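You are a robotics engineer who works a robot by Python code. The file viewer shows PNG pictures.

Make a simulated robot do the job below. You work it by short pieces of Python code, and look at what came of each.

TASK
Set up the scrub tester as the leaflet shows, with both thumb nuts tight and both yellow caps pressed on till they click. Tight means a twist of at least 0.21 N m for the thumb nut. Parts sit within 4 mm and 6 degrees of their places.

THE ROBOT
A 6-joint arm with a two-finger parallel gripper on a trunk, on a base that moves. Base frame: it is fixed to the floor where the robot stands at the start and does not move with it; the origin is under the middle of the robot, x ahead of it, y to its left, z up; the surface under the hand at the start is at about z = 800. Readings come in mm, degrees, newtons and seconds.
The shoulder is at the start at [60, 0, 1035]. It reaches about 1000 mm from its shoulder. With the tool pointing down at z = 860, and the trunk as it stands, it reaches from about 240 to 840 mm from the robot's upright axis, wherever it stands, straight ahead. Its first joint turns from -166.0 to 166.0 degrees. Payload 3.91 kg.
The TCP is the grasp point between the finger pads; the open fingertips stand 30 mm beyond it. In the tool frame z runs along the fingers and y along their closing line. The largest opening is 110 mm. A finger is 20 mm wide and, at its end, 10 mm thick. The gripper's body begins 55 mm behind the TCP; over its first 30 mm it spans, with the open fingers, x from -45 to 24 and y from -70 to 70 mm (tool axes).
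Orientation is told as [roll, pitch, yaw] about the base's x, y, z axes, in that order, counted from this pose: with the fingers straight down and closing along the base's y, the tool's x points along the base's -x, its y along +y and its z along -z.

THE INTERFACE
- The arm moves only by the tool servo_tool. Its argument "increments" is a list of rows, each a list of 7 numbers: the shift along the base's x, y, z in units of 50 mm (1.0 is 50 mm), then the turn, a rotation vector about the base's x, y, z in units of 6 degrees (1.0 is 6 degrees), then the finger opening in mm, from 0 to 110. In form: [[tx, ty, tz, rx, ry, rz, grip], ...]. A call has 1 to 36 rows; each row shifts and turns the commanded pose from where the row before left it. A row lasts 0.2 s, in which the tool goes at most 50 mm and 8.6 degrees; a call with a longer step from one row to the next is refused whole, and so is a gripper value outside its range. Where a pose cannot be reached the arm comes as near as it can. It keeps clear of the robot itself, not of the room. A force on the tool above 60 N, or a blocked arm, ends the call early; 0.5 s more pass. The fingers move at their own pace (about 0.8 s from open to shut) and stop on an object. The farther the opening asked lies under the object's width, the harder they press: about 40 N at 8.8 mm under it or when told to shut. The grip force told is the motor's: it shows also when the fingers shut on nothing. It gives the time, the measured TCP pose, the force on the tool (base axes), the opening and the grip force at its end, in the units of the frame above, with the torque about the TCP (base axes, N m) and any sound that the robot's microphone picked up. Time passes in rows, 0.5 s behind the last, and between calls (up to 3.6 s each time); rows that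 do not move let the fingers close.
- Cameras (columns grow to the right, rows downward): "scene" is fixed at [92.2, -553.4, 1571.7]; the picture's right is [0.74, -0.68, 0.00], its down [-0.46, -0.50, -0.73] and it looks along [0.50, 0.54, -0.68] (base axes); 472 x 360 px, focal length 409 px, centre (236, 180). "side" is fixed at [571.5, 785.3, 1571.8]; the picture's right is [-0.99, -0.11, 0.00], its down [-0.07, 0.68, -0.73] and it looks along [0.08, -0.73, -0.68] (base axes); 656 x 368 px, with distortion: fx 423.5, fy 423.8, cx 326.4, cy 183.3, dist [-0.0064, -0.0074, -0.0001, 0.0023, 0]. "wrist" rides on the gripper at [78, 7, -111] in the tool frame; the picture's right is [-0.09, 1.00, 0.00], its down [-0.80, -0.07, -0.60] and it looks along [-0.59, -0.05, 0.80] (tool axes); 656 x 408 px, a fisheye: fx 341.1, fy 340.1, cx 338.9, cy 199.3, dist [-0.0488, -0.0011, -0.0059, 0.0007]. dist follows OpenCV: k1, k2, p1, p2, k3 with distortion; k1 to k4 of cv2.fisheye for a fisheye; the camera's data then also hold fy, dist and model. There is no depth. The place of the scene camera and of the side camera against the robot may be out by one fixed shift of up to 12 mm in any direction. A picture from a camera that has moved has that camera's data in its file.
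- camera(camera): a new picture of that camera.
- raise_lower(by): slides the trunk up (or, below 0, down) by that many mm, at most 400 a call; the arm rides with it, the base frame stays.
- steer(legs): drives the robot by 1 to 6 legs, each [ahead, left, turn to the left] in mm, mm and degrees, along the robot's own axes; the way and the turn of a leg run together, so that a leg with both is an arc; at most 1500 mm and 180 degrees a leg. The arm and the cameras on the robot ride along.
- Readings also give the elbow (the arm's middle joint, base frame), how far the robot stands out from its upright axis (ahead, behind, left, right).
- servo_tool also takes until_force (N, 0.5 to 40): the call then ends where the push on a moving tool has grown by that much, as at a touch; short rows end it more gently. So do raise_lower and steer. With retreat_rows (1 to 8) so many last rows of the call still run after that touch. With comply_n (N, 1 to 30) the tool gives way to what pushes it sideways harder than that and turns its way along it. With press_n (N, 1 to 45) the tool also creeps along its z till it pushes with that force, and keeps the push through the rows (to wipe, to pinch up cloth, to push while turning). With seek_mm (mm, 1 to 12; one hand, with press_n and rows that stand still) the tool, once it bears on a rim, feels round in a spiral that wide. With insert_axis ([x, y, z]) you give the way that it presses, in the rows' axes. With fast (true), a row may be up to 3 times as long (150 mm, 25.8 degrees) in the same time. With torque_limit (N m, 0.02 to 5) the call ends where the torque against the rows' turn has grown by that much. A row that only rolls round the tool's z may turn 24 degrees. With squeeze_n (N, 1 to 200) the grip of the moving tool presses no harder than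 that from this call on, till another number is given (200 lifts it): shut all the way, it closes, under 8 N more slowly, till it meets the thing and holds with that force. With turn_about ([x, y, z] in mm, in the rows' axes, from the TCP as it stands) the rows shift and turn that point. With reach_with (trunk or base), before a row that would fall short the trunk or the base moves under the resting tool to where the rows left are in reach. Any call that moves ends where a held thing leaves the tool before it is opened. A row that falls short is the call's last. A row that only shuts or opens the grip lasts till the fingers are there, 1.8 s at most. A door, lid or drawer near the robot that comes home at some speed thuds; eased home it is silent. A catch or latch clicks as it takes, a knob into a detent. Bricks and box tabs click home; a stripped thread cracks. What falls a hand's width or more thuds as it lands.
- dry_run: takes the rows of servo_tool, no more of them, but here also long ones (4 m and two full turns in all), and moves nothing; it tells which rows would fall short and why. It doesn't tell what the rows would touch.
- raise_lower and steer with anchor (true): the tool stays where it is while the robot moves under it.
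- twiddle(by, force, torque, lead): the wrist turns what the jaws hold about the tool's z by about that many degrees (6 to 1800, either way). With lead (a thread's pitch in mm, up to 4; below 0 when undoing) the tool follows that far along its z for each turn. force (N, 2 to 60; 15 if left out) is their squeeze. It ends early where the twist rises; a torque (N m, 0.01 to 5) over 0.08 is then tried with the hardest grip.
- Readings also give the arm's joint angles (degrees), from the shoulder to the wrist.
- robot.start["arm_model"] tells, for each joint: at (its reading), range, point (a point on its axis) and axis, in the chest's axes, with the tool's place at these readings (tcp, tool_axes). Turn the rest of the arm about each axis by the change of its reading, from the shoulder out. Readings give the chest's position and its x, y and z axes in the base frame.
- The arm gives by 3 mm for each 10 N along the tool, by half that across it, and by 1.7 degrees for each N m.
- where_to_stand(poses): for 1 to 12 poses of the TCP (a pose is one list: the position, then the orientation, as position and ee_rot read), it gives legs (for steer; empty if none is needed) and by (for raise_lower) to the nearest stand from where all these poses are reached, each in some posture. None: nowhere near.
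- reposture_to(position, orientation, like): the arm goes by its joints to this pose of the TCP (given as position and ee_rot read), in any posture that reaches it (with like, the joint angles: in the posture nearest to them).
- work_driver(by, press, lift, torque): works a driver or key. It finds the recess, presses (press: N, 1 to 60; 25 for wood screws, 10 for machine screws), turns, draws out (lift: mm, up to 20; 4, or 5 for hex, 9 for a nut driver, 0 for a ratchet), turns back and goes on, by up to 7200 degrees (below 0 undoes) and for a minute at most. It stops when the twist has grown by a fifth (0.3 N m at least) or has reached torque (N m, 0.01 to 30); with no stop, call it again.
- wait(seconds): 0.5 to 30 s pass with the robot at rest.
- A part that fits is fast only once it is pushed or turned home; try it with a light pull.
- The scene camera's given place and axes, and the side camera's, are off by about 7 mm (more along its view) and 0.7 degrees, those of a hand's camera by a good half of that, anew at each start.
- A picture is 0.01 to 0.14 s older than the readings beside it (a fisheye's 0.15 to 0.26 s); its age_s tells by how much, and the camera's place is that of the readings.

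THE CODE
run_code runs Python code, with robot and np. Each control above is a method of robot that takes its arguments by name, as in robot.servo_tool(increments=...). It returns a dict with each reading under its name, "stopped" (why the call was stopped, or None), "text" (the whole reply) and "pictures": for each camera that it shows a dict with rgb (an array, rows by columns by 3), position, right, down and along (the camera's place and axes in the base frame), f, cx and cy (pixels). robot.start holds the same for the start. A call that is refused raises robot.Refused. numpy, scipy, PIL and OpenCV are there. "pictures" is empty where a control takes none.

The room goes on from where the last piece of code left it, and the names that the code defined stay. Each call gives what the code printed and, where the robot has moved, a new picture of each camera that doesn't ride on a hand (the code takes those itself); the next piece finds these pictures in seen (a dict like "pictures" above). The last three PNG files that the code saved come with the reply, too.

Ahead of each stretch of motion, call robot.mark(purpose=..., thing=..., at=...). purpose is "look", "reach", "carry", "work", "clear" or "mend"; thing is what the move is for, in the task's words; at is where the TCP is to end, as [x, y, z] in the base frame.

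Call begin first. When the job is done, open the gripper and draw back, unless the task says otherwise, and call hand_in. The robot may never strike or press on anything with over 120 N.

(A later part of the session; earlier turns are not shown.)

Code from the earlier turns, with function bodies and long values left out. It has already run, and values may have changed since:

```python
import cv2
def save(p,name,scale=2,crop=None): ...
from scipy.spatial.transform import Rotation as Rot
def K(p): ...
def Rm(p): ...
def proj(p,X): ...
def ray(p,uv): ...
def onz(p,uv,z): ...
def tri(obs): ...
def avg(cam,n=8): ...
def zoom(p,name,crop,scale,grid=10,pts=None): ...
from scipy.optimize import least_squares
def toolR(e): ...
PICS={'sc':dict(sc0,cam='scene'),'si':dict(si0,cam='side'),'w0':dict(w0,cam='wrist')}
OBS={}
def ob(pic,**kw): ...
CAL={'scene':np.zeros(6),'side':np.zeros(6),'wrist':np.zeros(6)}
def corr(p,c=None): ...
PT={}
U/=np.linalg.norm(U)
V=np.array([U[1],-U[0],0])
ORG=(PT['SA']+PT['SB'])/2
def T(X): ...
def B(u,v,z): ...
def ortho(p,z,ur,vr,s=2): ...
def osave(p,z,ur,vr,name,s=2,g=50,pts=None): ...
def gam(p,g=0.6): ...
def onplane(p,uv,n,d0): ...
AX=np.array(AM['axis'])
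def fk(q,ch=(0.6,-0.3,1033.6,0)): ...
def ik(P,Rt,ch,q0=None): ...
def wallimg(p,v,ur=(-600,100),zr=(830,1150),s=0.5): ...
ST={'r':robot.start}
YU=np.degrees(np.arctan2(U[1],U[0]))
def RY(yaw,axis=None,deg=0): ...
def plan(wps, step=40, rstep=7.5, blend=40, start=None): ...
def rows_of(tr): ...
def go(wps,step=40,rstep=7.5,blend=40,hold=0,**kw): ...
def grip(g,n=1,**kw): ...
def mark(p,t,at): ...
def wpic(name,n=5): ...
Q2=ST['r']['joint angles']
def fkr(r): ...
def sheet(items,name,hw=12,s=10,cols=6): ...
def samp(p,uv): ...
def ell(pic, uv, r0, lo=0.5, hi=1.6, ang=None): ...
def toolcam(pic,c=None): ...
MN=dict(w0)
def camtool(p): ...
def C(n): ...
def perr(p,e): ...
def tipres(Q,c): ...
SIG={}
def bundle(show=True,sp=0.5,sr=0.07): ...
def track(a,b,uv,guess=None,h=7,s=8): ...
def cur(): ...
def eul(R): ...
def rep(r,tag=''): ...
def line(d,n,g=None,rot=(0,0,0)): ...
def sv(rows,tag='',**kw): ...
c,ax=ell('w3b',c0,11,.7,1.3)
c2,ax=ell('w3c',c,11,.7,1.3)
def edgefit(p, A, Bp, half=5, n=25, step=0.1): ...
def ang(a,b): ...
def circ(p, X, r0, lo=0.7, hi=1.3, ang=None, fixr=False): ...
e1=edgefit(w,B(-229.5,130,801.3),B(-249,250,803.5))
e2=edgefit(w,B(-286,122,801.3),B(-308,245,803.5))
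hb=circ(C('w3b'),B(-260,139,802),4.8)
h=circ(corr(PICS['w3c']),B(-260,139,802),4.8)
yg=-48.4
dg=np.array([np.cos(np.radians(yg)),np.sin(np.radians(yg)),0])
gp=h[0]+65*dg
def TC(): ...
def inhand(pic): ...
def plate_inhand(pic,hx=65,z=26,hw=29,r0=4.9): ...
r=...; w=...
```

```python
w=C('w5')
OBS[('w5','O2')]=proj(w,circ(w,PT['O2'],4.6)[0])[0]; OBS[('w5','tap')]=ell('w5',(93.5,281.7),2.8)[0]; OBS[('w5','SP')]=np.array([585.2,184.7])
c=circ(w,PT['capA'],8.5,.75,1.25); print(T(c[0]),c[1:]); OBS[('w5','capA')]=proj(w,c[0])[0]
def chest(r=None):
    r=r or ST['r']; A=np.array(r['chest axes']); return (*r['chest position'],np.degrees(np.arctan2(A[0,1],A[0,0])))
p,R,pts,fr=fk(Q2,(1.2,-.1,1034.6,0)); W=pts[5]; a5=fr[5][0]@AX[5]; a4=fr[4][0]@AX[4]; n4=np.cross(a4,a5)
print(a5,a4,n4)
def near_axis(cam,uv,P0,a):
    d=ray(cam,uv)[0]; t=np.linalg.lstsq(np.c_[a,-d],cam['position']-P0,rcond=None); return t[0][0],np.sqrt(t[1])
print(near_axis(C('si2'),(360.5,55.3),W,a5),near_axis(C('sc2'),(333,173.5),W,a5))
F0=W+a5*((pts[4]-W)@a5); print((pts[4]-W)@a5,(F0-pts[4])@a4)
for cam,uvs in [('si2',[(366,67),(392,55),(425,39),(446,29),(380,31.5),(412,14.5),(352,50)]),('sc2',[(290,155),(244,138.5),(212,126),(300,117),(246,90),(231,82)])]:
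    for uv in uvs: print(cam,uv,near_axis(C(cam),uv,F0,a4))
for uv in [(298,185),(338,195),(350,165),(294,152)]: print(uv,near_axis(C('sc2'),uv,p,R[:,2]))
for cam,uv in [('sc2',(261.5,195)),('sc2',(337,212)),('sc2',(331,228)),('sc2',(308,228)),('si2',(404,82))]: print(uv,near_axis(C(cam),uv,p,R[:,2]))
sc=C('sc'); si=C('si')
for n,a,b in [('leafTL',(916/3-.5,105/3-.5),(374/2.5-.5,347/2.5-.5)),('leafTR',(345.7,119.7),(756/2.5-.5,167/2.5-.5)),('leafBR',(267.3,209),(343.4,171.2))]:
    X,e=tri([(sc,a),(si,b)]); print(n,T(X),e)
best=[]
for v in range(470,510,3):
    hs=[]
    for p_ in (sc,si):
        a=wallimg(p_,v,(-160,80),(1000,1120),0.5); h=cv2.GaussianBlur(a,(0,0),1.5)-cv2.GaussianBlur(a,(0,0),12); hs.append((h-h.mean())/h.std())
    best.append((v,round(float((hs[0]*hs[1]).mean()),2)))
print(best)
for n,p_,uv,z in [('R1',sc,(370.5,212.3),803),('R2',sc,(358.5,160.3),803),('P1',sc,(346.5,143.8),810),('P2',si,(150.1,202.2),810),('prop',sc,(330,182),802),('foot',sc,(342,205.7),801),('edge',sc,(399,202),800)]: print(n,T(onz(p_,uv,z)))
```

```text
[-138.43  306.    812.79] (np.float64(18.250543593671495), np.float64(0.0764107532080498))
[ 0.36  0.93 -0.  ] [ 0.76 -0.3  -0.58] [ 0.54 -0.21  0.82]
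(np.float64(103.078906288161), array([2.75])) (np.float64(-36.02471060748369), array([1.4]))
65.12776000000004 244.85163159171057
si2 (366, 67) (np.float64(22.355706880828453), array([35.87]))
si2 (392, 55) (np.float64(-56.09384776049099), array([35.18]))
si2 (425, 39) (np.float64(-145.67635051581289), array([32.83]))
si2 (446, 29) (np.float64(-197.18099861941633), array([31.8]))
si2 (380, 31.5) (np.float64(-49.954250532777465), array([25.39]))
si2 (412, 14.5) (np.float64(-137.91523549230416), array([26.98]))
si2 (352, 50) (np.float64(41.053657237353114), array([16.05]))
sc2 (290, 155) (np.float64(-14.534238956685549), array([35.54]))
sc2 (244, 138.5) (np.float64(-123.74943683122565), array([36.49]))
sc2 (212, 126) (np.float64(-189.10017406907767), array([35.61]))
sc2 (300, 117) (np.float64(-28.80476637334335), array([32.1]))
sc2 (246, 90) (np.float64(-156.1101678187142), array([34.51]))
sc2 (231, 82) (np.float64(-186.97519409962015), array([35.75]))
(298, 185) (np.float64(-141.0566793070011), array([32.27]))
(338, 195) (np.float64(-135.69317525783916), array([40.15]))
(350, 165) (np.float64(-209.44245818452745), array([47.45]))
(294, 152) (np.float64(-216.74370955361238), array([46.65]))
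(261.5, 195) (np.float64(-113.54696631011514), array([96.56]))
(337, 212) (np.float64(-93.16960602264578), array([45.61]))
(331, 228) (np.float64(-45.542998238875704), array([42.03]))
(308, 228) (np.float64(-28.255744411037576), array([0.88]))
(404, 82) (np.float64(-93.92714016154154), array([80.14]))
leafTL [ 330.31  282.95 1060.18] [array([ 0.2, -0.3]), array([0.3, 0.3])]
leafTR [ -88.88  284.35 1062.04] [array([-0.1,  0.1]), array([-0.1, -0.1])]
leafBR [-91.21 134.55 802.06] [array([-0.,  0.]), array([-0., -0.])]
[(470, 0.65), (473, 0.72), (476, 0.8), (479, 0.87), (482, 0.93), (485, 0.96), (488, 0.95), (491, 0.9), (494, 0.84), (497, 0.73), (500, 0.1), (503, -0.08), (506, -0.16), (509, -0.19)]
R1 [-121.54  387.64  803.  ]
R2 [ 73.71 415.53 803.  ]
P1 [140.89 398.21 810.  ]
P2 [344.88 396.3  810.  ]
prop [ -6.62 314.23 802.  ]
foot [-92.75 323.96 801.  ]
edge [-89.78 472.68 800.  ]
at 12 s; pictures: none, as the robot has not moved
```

```python
def gridpts(a,b,c,s=8):
    a,b,c=map(lambda x:np.array(x,float),(a,b,c)); n=max(2,int(np.linalg.norm(b-a)/s)+1); m=max(2,int(np.linalg.norm(c-a)/s)+1)
    i,j=np.meshgrid(np.linspace(0,1,n),np.linspace(0,1,m)); X=a+i.reshape(-1,1)*(b-a)+j.reshape(-1,1)*(c-a)
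    return ORG+X[:,:1]*U+X[:,1:2]*V+X[:,2:]*np.array([0,0,1])
ENV={'leaf':gridpts((-90,134,801),(331,134,801),(-90,285,1063)),'prop':gridpts((-7,315,801),(248,315,801),(-7,270,1035)),
 'wall':gridpts((-400,486,800),(600,486,800),(-400,486,1450),12),
 'crank':gridpts((-240,-6,868),(-232,-6,868),(-240,-6,910),4),'motor':gridpts((-320,-68,864),(-204,-68,864),(-320,56,864)),
 'studA':gridpts((-104,-6,824),(-98,-6,824),(-104,-6,857),4),'studB':gridpts((95,-6,824),(101,-6,824),(95,-6,857),4),
 'sledpin':gridpts((-134,243,820),(-128,243,820),(-134,243,871),4)}
def dseg(X,a,b):
    d=b-a; t=np.clip((X-a)@d/(d@d),0,1); return np.linalg.norm(X-a-t[:,None]*d,axis=1)
def dbox(Y,lo,hi):
    q=np.maximum(np.array(lo)-Y,Y-np.array(hi)); return np.linalg.norm(np.maximum(q,0),axis=1)+np.minimum(q.max(1),0)
def dcyl(X,a,b,r):
    d=b-a;L=np.linalg.norm(d);d=d/L;t=(X-a)@d;rad=np.linalg.norm(X-a-t[:,None]*d,axis=1); q=np.c_[rad-r,np.maximum(-t,t-L)]
    return np.linalg.norm(np.maximum(q,0),axis=1)+np.minimum(q.max(1),0)
def clear(P,Rt,g,ch,q0=None,held=None,skip=()):
    q,err=ik(P,Rt,ch,q0); p,R,pts,fr=fk(q,ch); W=pts[5]; a5=fr[5][0]@AX[5]; a4=fr[4][0]@AX[4]; F0=W+65*a5; out={}
    Rc=Rot.from_euler('z',ch[3],degrees=True).as_matrix()
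    for n,X in ENV.items():
        if n in skip: continue
        Y=(X-p)@R; Z=(X-ch[:3])@Rc
        D={'fore':dseg(X,F0,F0-330*a4)-40,'j5':dcyl(X,W-38*a5,W+103*a5,38),'wrist':dcyl(X,p-115*R[:,2],p-235*R[:,2],41),'body':dbox(Y,(-24,-max(63,g/2+15),-115),(24,max(63,g/2+15),-55)),'box':dbox(Y,(-46,-25,-125),(0,25,-75)),
           'cam':dbox(Y,(30,-15,-145),(103,30,-95)),'fing':dbox(Y,(-10,-g/2-14,-55),(10,g/2+14,30)),'upper':dseg(X,pts[1],pts[3])-85,'plat':dbox(Z,(-150,-135,-258),(177,135,-178))}
        if held: D['held']=dbox(Y,*held)
        for k,d in D.items(): out[(n,k)]=d.min()
    return q,err,out
def check(wps,held=None,ch=None,start=None,q0=None,skip=(),top=5,**kw):
    tr=plan(wps,start=start,**dict(dict(step=20,rstep=3.75),**kw)); ch=ch or chest(); q=ST['r']['joint angles'] if q0 is None else q0; M={}; E=0; qs=[]
    for i,(P,Rt,g) in enumerate(tr):
        q,err,o=clear(P,Rt,g,ch,q,held,skip); E=max(E,err); qs.append(q)
        for k,d in o.items():
            if k not in M or d<M[k][0]: M[k]=(round(float(d)),i)
    qs=np.array(qs); print('n',len(tr),'ikerr',round(E,1),'q end',q.round(),'qmin',qs.min(0).round(),'qmax',qs.max(0).round()); print('  ',sorted(M.items(),key=lambda x:x[1])[:top])
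    return q
PLATE=((-156,-30,18),(86,30,30))
wps=[(B(-265,185,955),RY(-48.4)),(B(-190,70,965),RY(0)),(B(-62,48,925),RY(YU))]
check(wps,PLATE)
```

```text
n 33 ikerr 0.0 q end [ -5.  42.   0.  85.   0.  53. -46.] qmin [ -5.  35.   0.  73.  -0.  53. -46.] qmax [23. 51.  0. 91.  0. 60. 27.]
   [(('leaf', 'held'), (9, 18)), (('crank', 'held'), (21, 20)), (('motor', 'held'), (45, 27)), (('studA', 'held'), (45, 32)), (('studB', 'held'), (45, 32))]
at 12 s; pictures: none, as the robot has not moved
```

```python
wps=[(B(-268,180,960),RY(-48.4)),(B(-205,45,978),RY(0)),(B(-62,44,925),RY(YU))]
check(wps,PLATE)
r=go(wps,hold=3)
w=wpic('w6'); save(w,'a.png',2)
sheet([('w6',k,proj(w,PT[k])[0]) for k in ('SA','SAb','SB','SBb','N1','N2','W1','W2','capB','SPC','LC')],'b.png',hw=16,s=8)
plate_inhand('w6')
```

```text
n 33 ikerr 0.0 q end [ -5.  42.   0.  86.   0.  53. -46.] qmin [ -5.  31.   0.  73.  -0.  52. -46.] qmax [23. 51.  0. 95.  0. 60. 27.]
   [(('crank', 'held'), (21, 23)), (('leaf', 'held'), (33, 15)), (('studA', 'held'), (43, 32)), (('studB', 'held'), (43, 32)), (('motor', 'held'), (47, 28))]
 t 16.3 Tread [-61.71  44.34 925.1 ] Tcam [-63.81  43.81 925.74] rot [0.2, 0.1, 51.5] [ 0.23  0.1  51.41] F [0.3, -0.6, 0.1] M [-0.06, 0.02, -0.02] gap 57.1 39.7 ['mean force: [-0.29, 0.5, -0.49]']
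hole (array([65.48, -0.71, 26.  ]), np.float64(9.622043221016385), np.float64(0.0511137220117206))
 x 77.0 mid -0.79 w 56.34
 x 15.0 mid -0.16 w 56.92
 x -30.0 mid 0.42 w 57.57
 x -58.0 mid 0.55 w 57.85
at 16 s; pictures: scene, side, a.png, b.png
```

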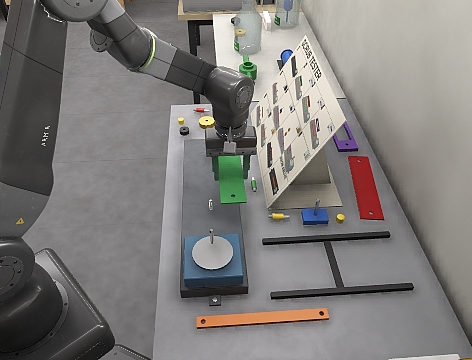

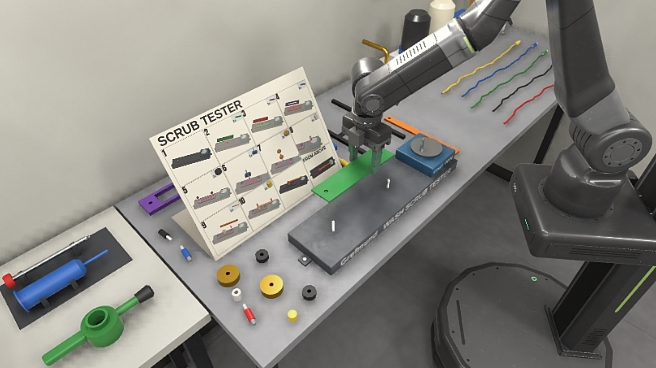

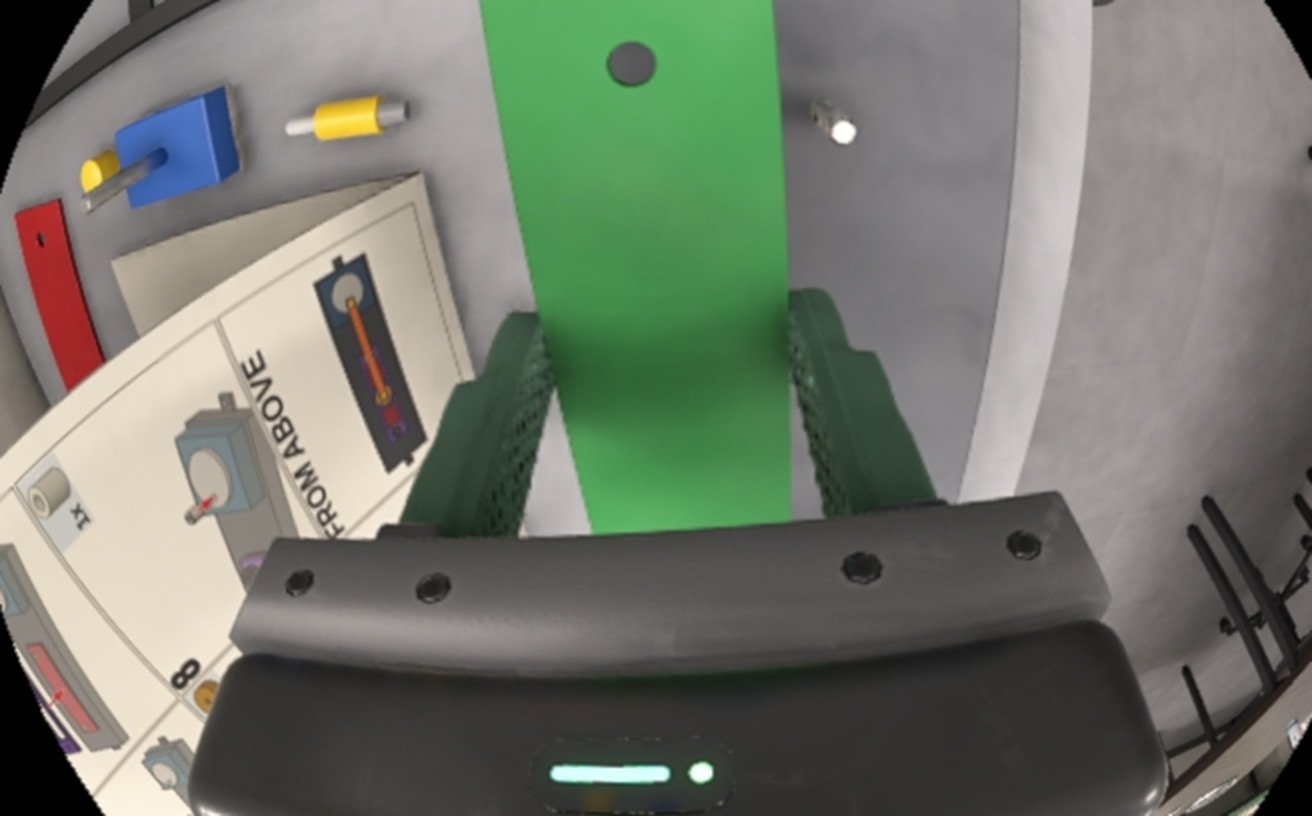

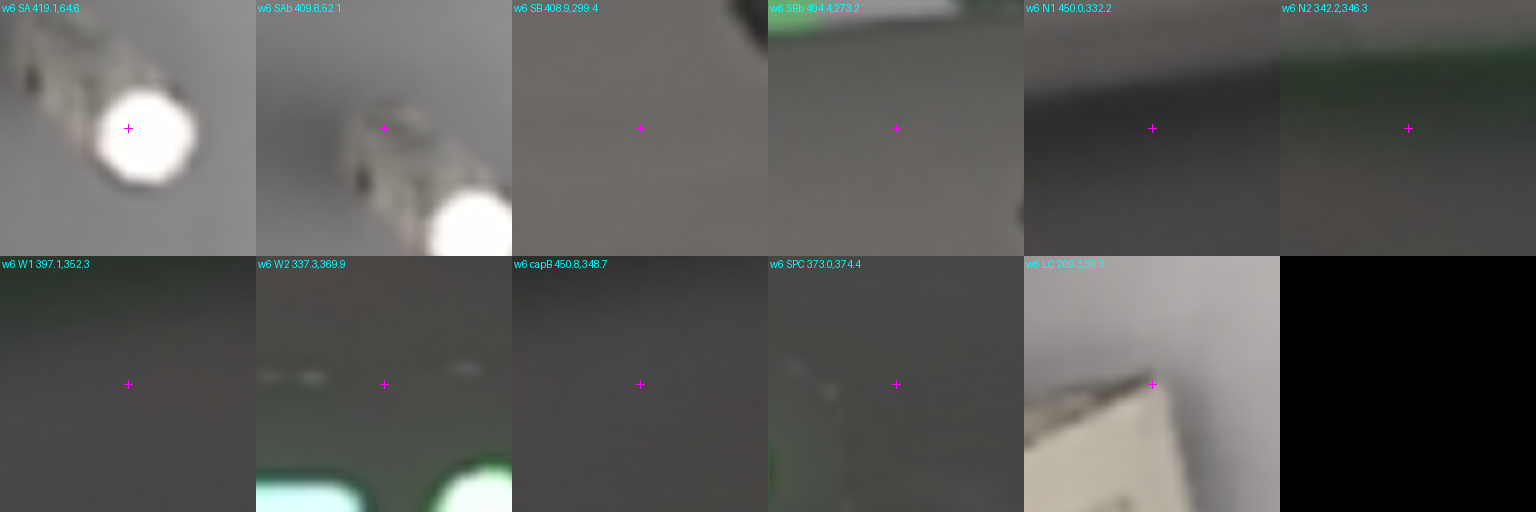

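```python
OBS[('w6','SA')]=ell('w6',(421.2,65.6),6,.7,1.3)[0]; OBS[('w6','LC')]=np.array([210.9,86.3]); OBS[('w6','R1')]=ell('w6',(20.3,119.5),2.6)[0]; OBS[('w6','SP')]=np.array([42.6,103.0]); OBS[('w6','SAb')]=np.array([410.3,53.3]); SIG['SAb']=1
sheet([('w6',k,OBS[('w6',k)]) for k in ('SA','SAb','LC','R1','SP')]+[('w5',k,OBS[('w5',k)]) for k in ('O2','tap','capA','SP')],'b.png',hw=12,s=10)
bundle(['SA','SAb','SB','SBb','G1','G2','O2','LC','R1','SP','capA','tap','CP']); print(tipres(None,CAL)*1.5,TC()['position'])
w=C('w6')
for z in (822,824,826):
    e=edgefit(w,B(-125,-76,z),B(60,-76,z),4,40); print(T(e[0]),T(e[1]),e[2],ang(*e[:2]))
e=edgefit(w,B(-120,-127,800),B(80,-127,800),4,40); print(T(e[0]),T(e[1]),e[2],ang(*e[:2]))
print(ang(PT['SA'],PT['SB']),circ(w,PT['SA'],3.5))
plate_inhand('w6')
q=dict(w); us=np.arange(130,-95,-.2); ts=np.arange(220,-5,-.2); uu,tt=np.meshgrid(us,ts); X=ORG+uu.reshape(-1,1)*U+(134+tt.reshape(-1,1)*.5)*V+(802+tt.reshape(-1,1)*.866)*np.array([0,0,1]); m=proj(w,X).reshape(*uu.shape,2).astype(np.float32)
save(np.clip(cv2.remap(np.float32(w['rgb']),m[...,0],m[...,1],cv2.INTER_CUBIC),0,255),'a.png',1)
```

```text
CP [-236.12   -6.73  910.77] sc:[-0.  0.] si:[-0. -0.]
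G1 [-262.74  121.78  804.23] sc:[ 0.1 -0.1] si:[0.1 0.2] w0:[0.2 0.3] w1:[-0.1  0.2] w2:[-0.  -0.1] w2b:[-0.1 -0.1]
G2 [-262.2   321.33  807.54] sc:[ 0.1 -0.1] si:[ 0. -0.] w0:[ 0.1 -0.1] w1:[-0.1  0.1] w2:[ 0.  -0.1]
LC [-89.89 132.99 804.04] w0:[-0.  -0.2] w1:[ 0.1 -0.1] w2:[-0.1 -0.2] w2b:[-0.3 -0.3] w3c:[ 0.  -0.1] w6:[-0.7  0.5]
O2 [-378.98  203.17  806.98] sc:[ 0.  -0.1] si:[0.1 0.2] w0:[-0.  -0.1] w1:[-0.  0.] w2:[ 0. -0.] w2b:[-0.2 -0.1] w3c:[0.1 0.1] w5:[0.1 0. ]
R1 [-121.17  386.67  803.71] sc:[-0.2  0. ] w0:[-0.1  0.3] w6:[ 0.1 -0.1]
SA [-102.26   -6.75  858.33] sc:[-0.2  0.2] si:[-0.1 -0.3] w0:[ 0.3 -0.1] w6:[-0.1 -0. ]
SAb [-103.29   -6.8   828.93] sc:[ 0.2 -0. ] si:[-0.2  0. ] w6:[ 0.1 -0. ]
SB [ 96.29  -6.35 859.08] sc:[-0.   0.4] si:[ 0.1 -0. ] w0:[0.1 0.1] w1:[-0.  0.]
SBb [ 97.26  -6.71 826.97] sc:[0.2 0. ] si:[-0.1 -0. ] w1:[ 0.1 -0.1]
SP [-131.29  242.59  870.97] sc:[-0.1 -0.2] w0:[ 0.4 -0.5] w1:[-0.2 -0.7] w2:[-0.   0.9] w2b:[-0.1  1.2] w3c:[-0.3 -0.7] w5:[0.9 0. ] w6:[ 0.5 -0.5]
capA [-137.59  304.65  814.34] sc:[0.  0.1] w0:[-0.  -0.1] w1:[-0.1  0.2] w5:[ 0.1 -0.1]
tap [-540.71  271.77  839.7 ] w0:[ 0.  -0.2] w1:[-0.1  0. ] w2:[0.  0.1] w2b:[-0.  -0.1] w3c:[0.  0.1] w5:[ 0.  -0.1]
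{'scene': array([-2.53,  7.5 , 14.46,  0.53, -0.23,  0.02]), 'side': array([-0.87, -0.98,  5.46, -0.14,  0.11, -0.05]), 'wrist': array([ 2.29, -5.06, -2.23, -0.3 , -0.1 , -0.13])} 22.62257552486894
{'w1': array([ 1.8 , -1.97, -1.25,  0.1 ,  0.23,  0.07]), 'w2': array([-2.55,  1.1 ,  7.01,  0.27,  0.18,  0.52]), 'w2b': array([-0.84, -0.27,  0.15, -0.01,  0.03, -0.04]), 'w3c': array([ 0.4 ,  0.  , -0.13, -0.02,  0.  ,  0.05]), 'w5': array([ 0.23,  0.63,  0.  ,  0.04, -0.02,  0.03]), 'w6': array([ 0.11, -0.21, -0.26,  0.  ,  0.01, -0.01])}
[ 0.23 -0.43  1.15 -0.2   0.05  0.82 -0.32  1.34  1.25 -0.56 -1.35  0.28] [  83.17    9.65 -109.58]
[-125.    -79.18  822.  ] [ 60.   -79.07 822.  ] 0.12858402090371626 51.56328424456798
[-125.    -78.21  824.  ] [ 60.   -77.83 824.  ] 0.14826771895920526 51.48157334941653
[-125.    -77.19  826.  ] [ 60.   -76.66 826.  ] 0.14130249133873526 51.432555951262245
[-120.   -125.18  800.  ] [  80.   -124.91  800.  ] 0.10835300317272947 51.519383799547924
51.47950944343438 (array([504.14, -16.89, 858.33]), np.float64(6.419374626199998), np.float64(0.040697664544262935))
hole (array([66.01, -0.78, 26.  ]), np.float64(9.681201849373494), np.float64(0.04328824815517951))
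 x 77.0 mid -0.85 w 56.68
 x 15.0 mid -0.14 w 57.13
 x -30.0 mid 0.35 w 57.9
 x -58.0 mid 0.46 w 58.17
at 16 s; pictures: b.png, a.png
```

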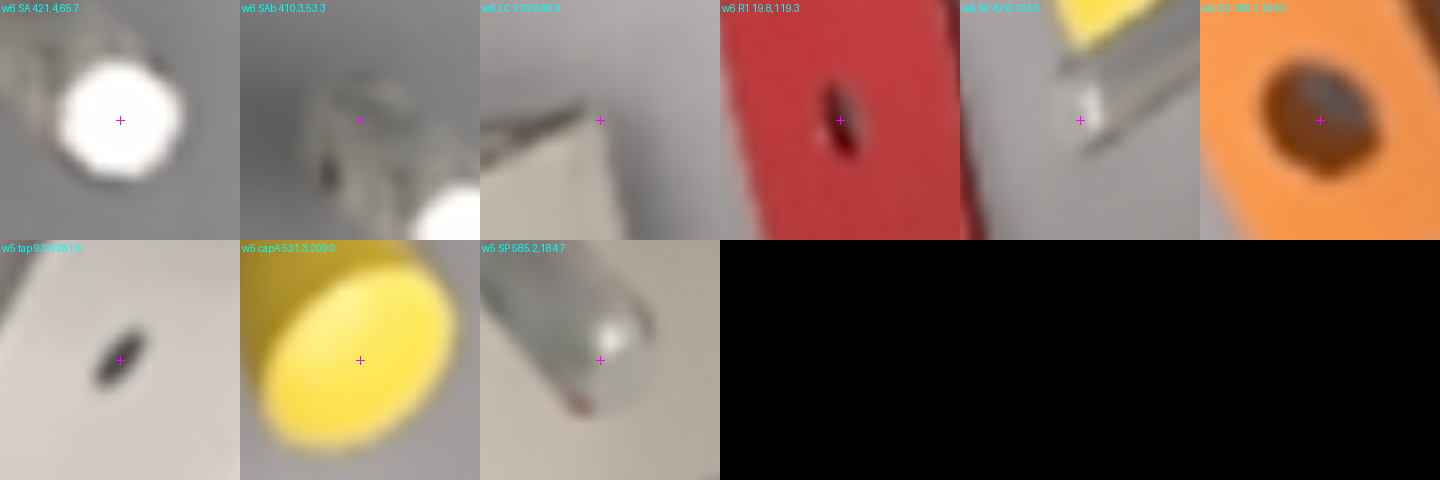

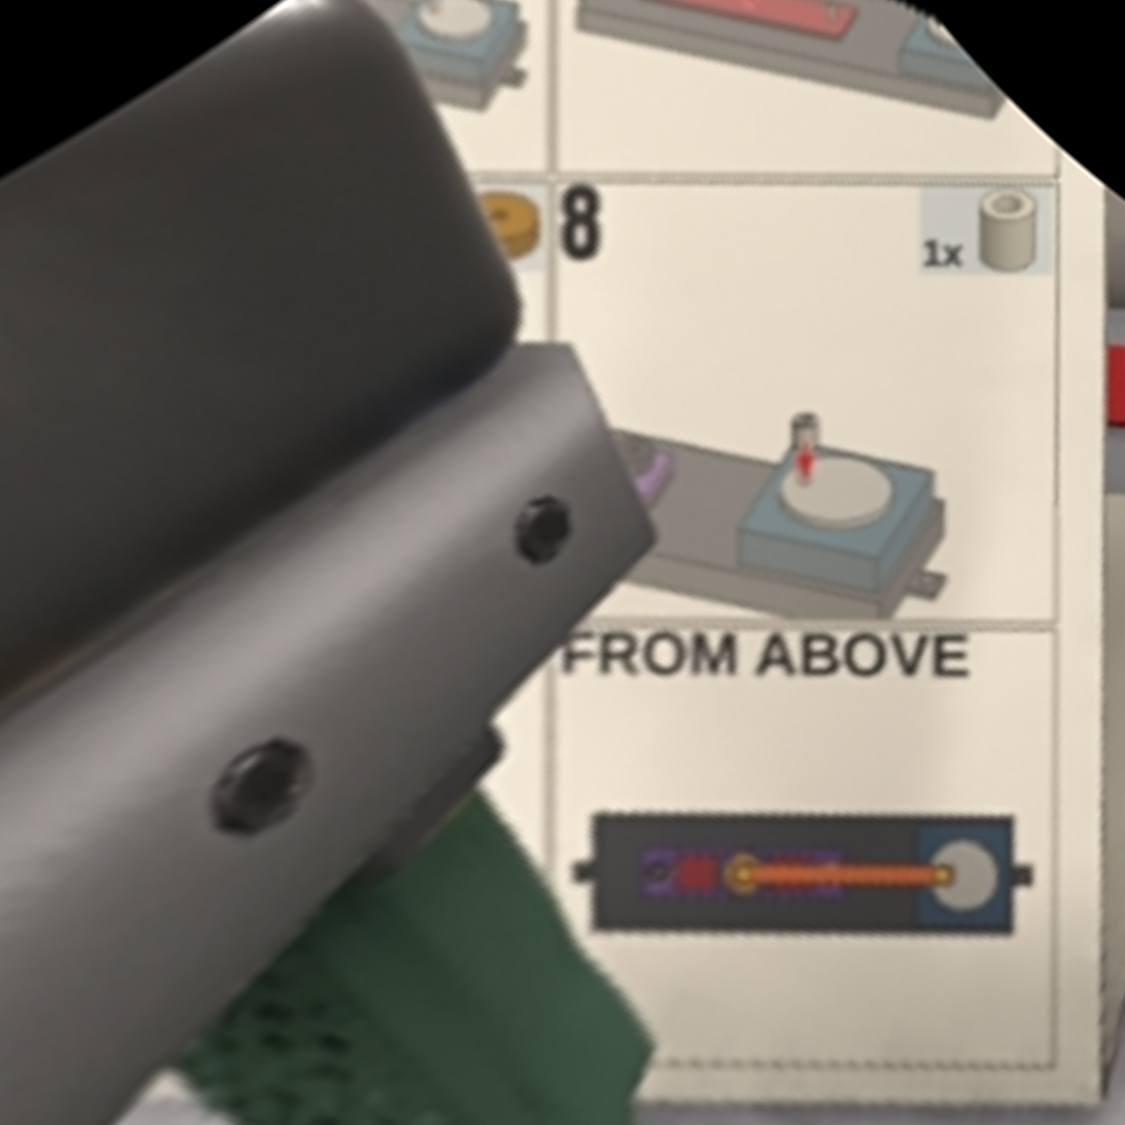

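```python
Rt=RY(50.9); hole=np.array([66,-.78,26.5]); tg=PT['SA']-Rt@hole; tg[2]=894
r=go([(tg+[0,0,14],Rt),(tg,)],step=25,hold=3)
w=wpic('w7'); h=plate_inhand('w7'); p,R=cur()
c=circ(w,PT['SA'],3.2); print('stud',T(c[0]),c[1:],'hole',T(p+R@h))
e=edgefit(w,B(-100,-77,826),B(60,-77,826),4,40); print(T(e[0]),T(e[1]),e[2],ang(*e[:2]))
save(w,'a.png',2); zoom(w,'b.png',(285,5,350,60),12,0,[PT['SA']])
PICS['si7']=dict(avg('side'),cam='side'); zoom(C('si7'),'c.png',(310,160,410,250),10,0,[PT['SA'],PT['SB'],PT['SA']+[0,0,10],PT['SB']+[0,0,13]])
```

```text
t 18.4 Tread [-34.48  -6.47 891.  ] Tcam [-35.25  -7.52 892.66] rot [-0.3, -0.4, 51.4] [-0.31 -0.16 51.42] F [-0.8, -0.9, -1.2] M [-0.05, -0.01, 0.0] gap 57.1 39.7 ['mean force: [-0.12, -0.01, -0.88]']
hole (array([66.04, -0.76, 26.  ]), np.float64(9.394542088087762), np.float64(0.05870021006770987))
 x 77.0 mid -0.78 w 56.66
 x 15.0 mid -0.16 w 57.09
 x -30.0 mid 0.3 w 57.9
 x -58.0 mid 0.54 w 58.07
stud [-102.08   -7.22  858.33] (np.float64(6.112684037503117), np.float64(0.06196756239162271)) hole [-101.23   -6.83  866.48]
[-100.    -76.65  826.  ] [ 60.   -77.36 826.  ] 0.325075723772748 51.851744686161865
at 18 s; pictures: scene, side, a.png, b.png, c.png
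```

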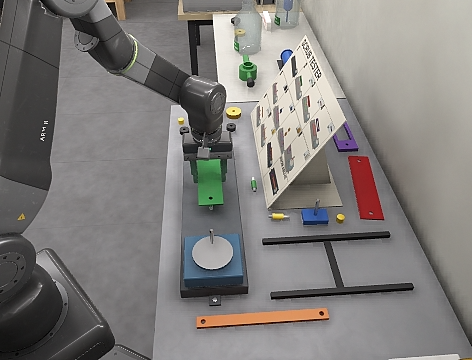

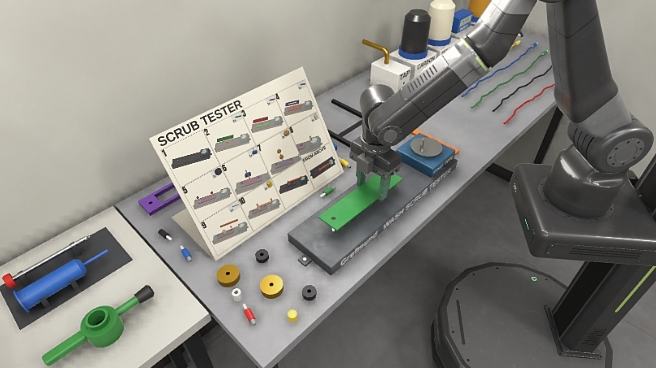

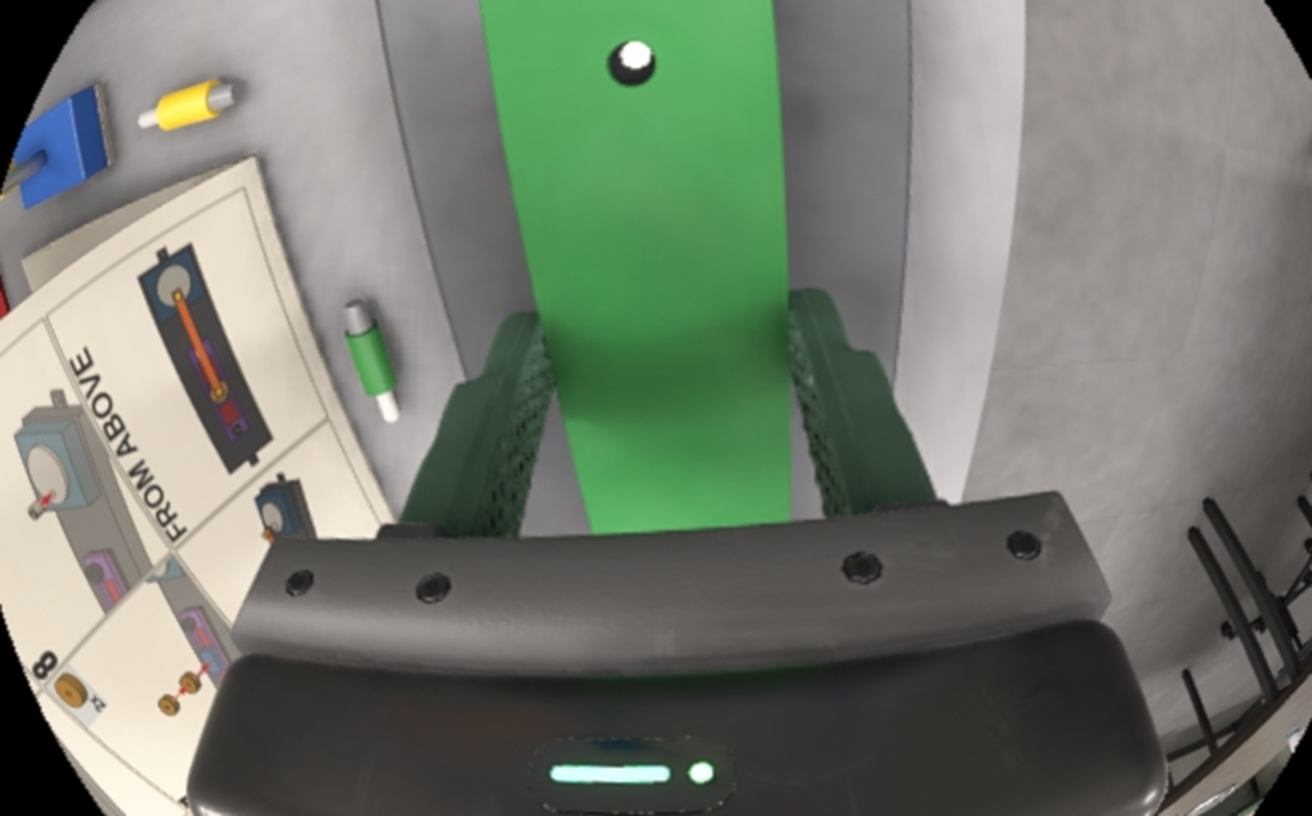

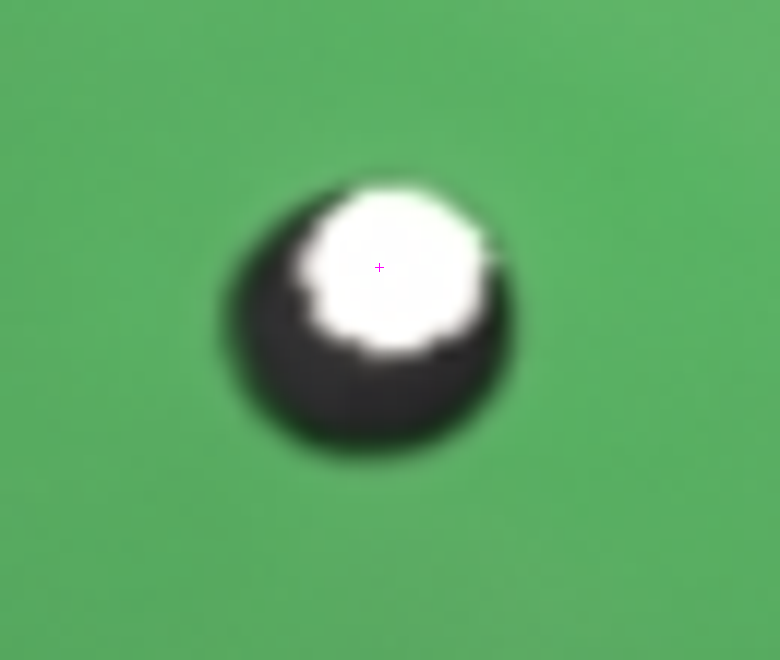

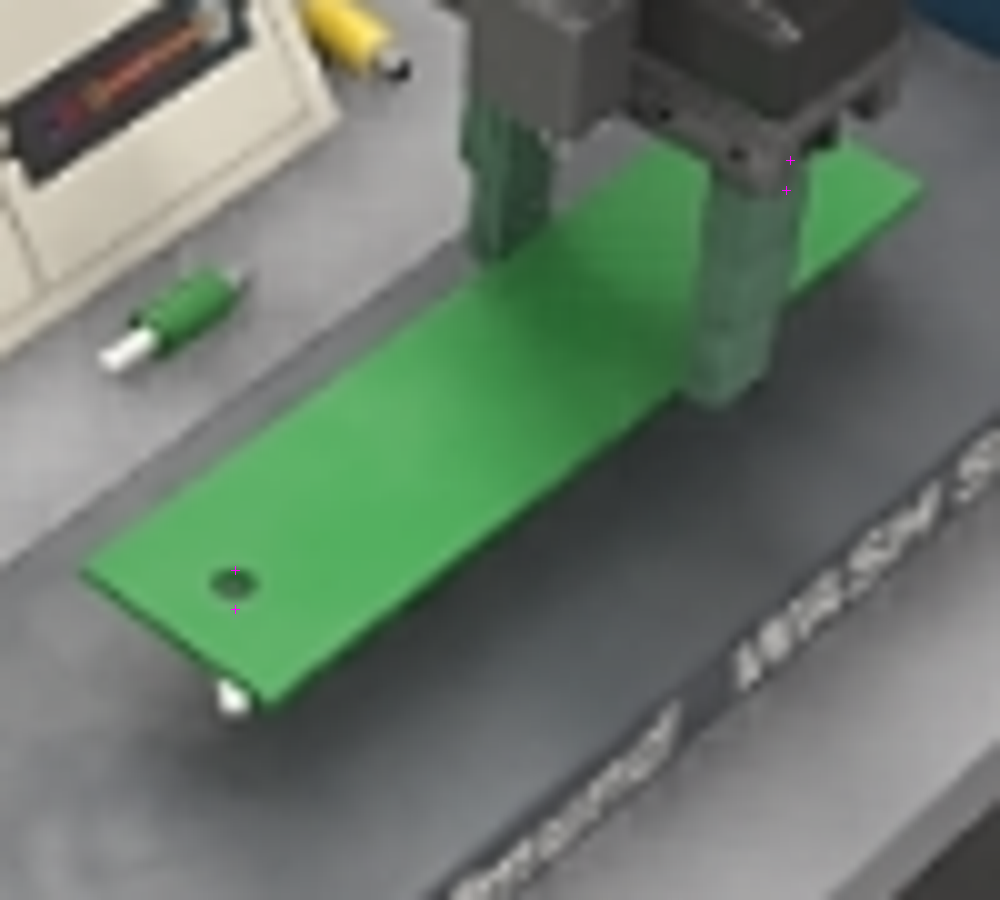

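```python
for a,b in [(B(-110,-77,826),B(0,-77,826)),(B(-110,63,826),B(0,63,826)),(B(-110,-125,800),B(50,-125,800))]:
    e=edgefit(w,a,b,4,40); print(T(e[0]),T(e[1]),e[2],ang(*e[:2]))
rows=line(-0.8*U-0.2*V+[0,0,-1],1,rot=(0.2,0.1,-0.05))+line([0,0,-14],7)+line([0,0,-15],3)+line([0,0,-12],6)
r=sv(rows,until_force=3)
r=rep(robot.wait(seconds=0.5))
w=wpic('w8'); plate_inhand('w8'); save(w,'a.png',2)
PICS['si7']=dict(avg('side'),cam='side'); zoom(C('si7'),'c.png',(310,160,410,250),10,0,[PT['SA'],PT['SB']])
```

```text
[-110.    -76.91  826.  ] [ -0.   -76.84 826.  ] 0.10511827202977489 51.556350892721916
[-110.     62.53  826.  ] [  0.    62.91 826.  ] 0.08344938035598118 51.3998307389845
[-110.   -125.22  800.  ] [  50.  -125.2  800. ] 0.12099831736771982 51.58874273243261
 t 20.1 Tread [-33.76  -7.17 883.9 ] Tcam [-34.57  -7.24 884.86] rot [-0.3, -0.2, 51.5] [-0.33 -0.23 51.39] F [-1.0, -0.6, -1.3] M [-0.01, 0.03, 0.02] gap 57.1 39.9 ["stopped in row 6: the force on the tool changed by as much as was asked; the commanded pose now lies on the row's line, as far along as the tool got"]
 t 20.7 Tread [-33.76  -7.17 883.9 ] Tcam [-34.58  -7.23 884.95] rot [-0.3, -0.3, 51.5] [-0.33 -0.23 51.38] F [0.4, -0.7, -0.5] M [-0.02, 0.02, 0.0] gap 57.1 39.8 ['mean force: [-0.02, -0.14, -0.74]']
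hole (array([65.44, -0.64, 26.  ]), np.float64(8.423008931309653), np.float64(0.1938940824819042))
 x 77.0 mid -0.76 w 56.39
 x 15.0 mid -0.19 w 57.19
 x -30.0 mid 0.31 w 57.9
 x -58.0 mid 0.44 w 58.15
at 21 s; pictures: scene, side, a.png, c.png
```

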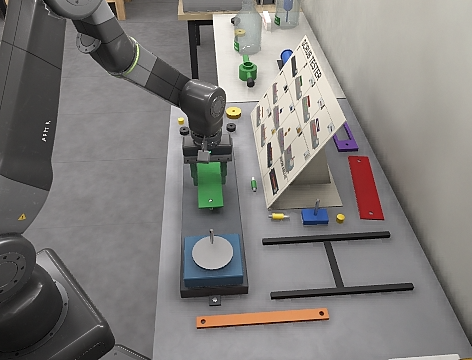

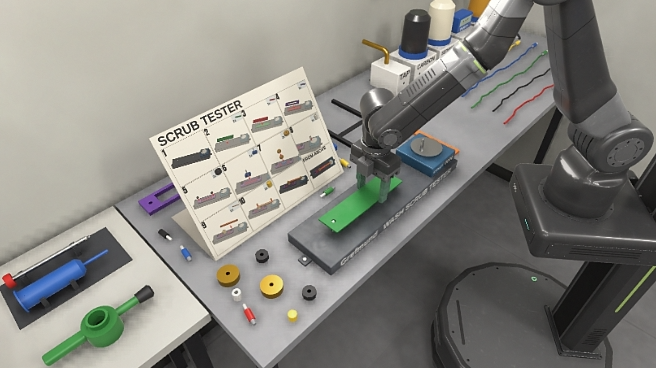

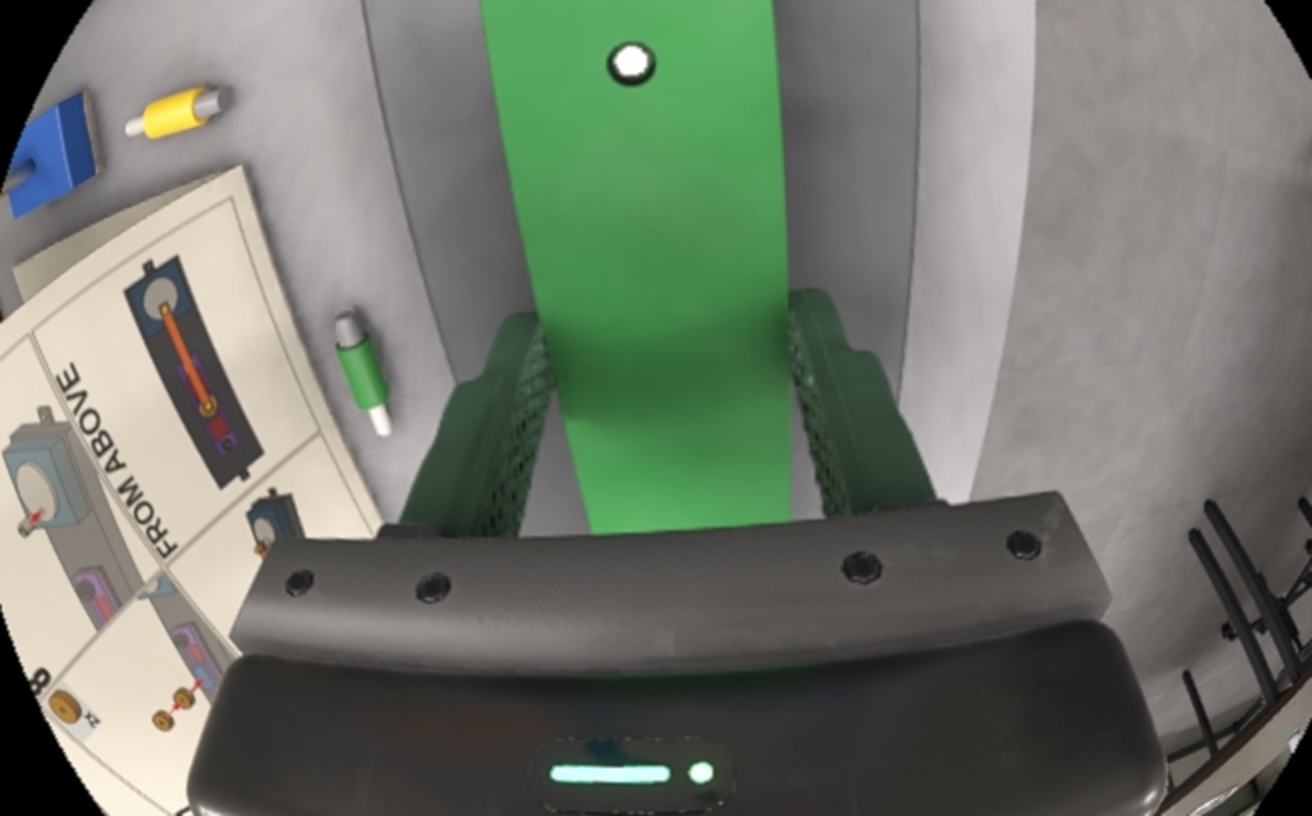

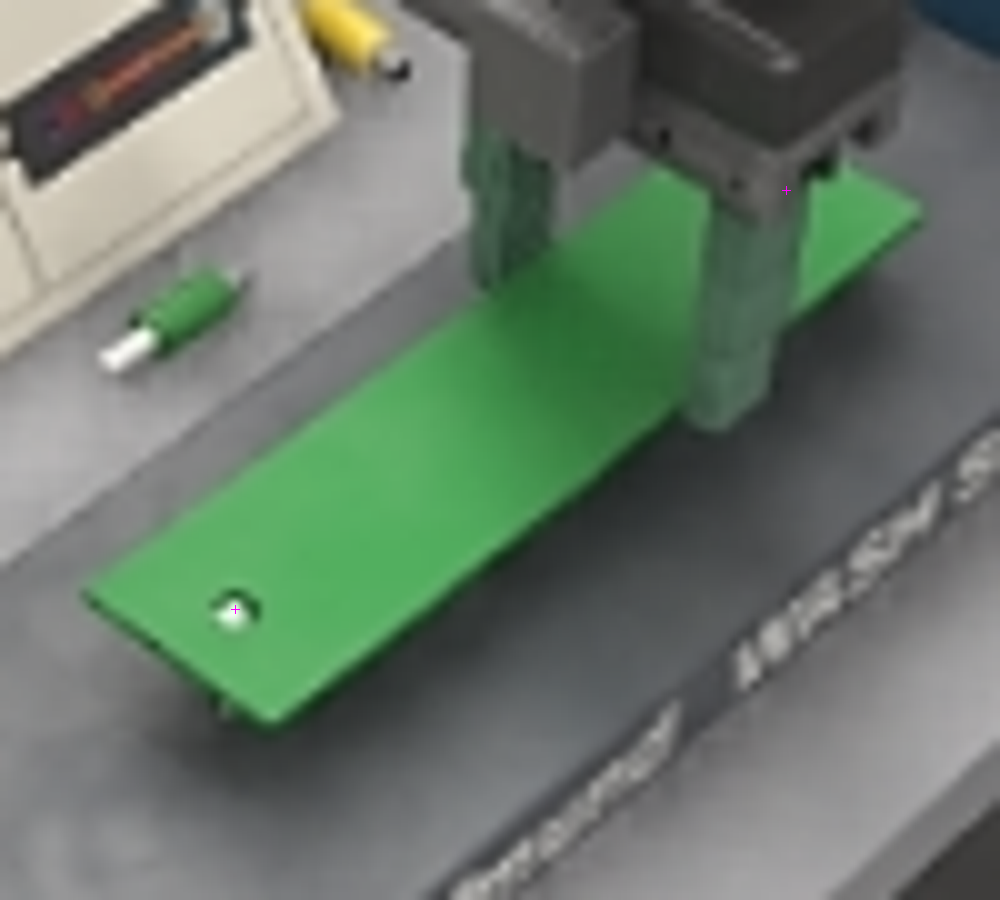

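```python
rows=line([0,0,-6],3)+line([0,0,-18],4)+line([0,0,-10],5)
r=sv(rows,until_force=5)
r=rep(robot.wait(seconds=0.5))
w=wpic('w8'); plate_inhand('w8'); save(w,'a.png',2)
PICS['si7']=dict(avg('side'),cam='side'); zoom(C('si7'),'c.png',(310,160,410,250),10,0,[PT['SA'],PT['SB']])
```

```text
t 22.9 Tread [-34.57  -6.91 858.7 ] Tcam [-35.76  -7.19 860.84] rot [0.2, 0.0, 51.4] [ 0.2   0.03 51.27] F [0.1, -1.1, -0.1] M [-0.07, 0.06, -0.03] gap 57.1 40.5 ["stopped in row 9: the force on the tool changed by as much as was asked; the commanded pose now lies on the row's line, as far along as the tool got"]
 t 23.4 Tread [-34.12  -7.14 858.7 ] Tcam [-34.89  -6.3  861.67] rot [0.2, 0.0, 51.3] [ 0.12  0.01 51.17] F [0.9, -0.7, -1.3] M [-0.09, 0.04, -0.1] gap 57.1 39.7 ['mean force: [0.4, -0.95, -0.87]']
hole (array([65.79, -1.4 , 26.  ]), np.float64(9.322912878767236), np.float64(0.2623780513925906))
 x 77.0 mid -0.97 w 56.49
 x 15.0 mid -0.08 w 57.13
 x -30.0 mid 0.35 w 57.82
 x -58.0 mid 0.5 w 58.04
at 23 s; pictures: scene, side, a.png, c.png
```

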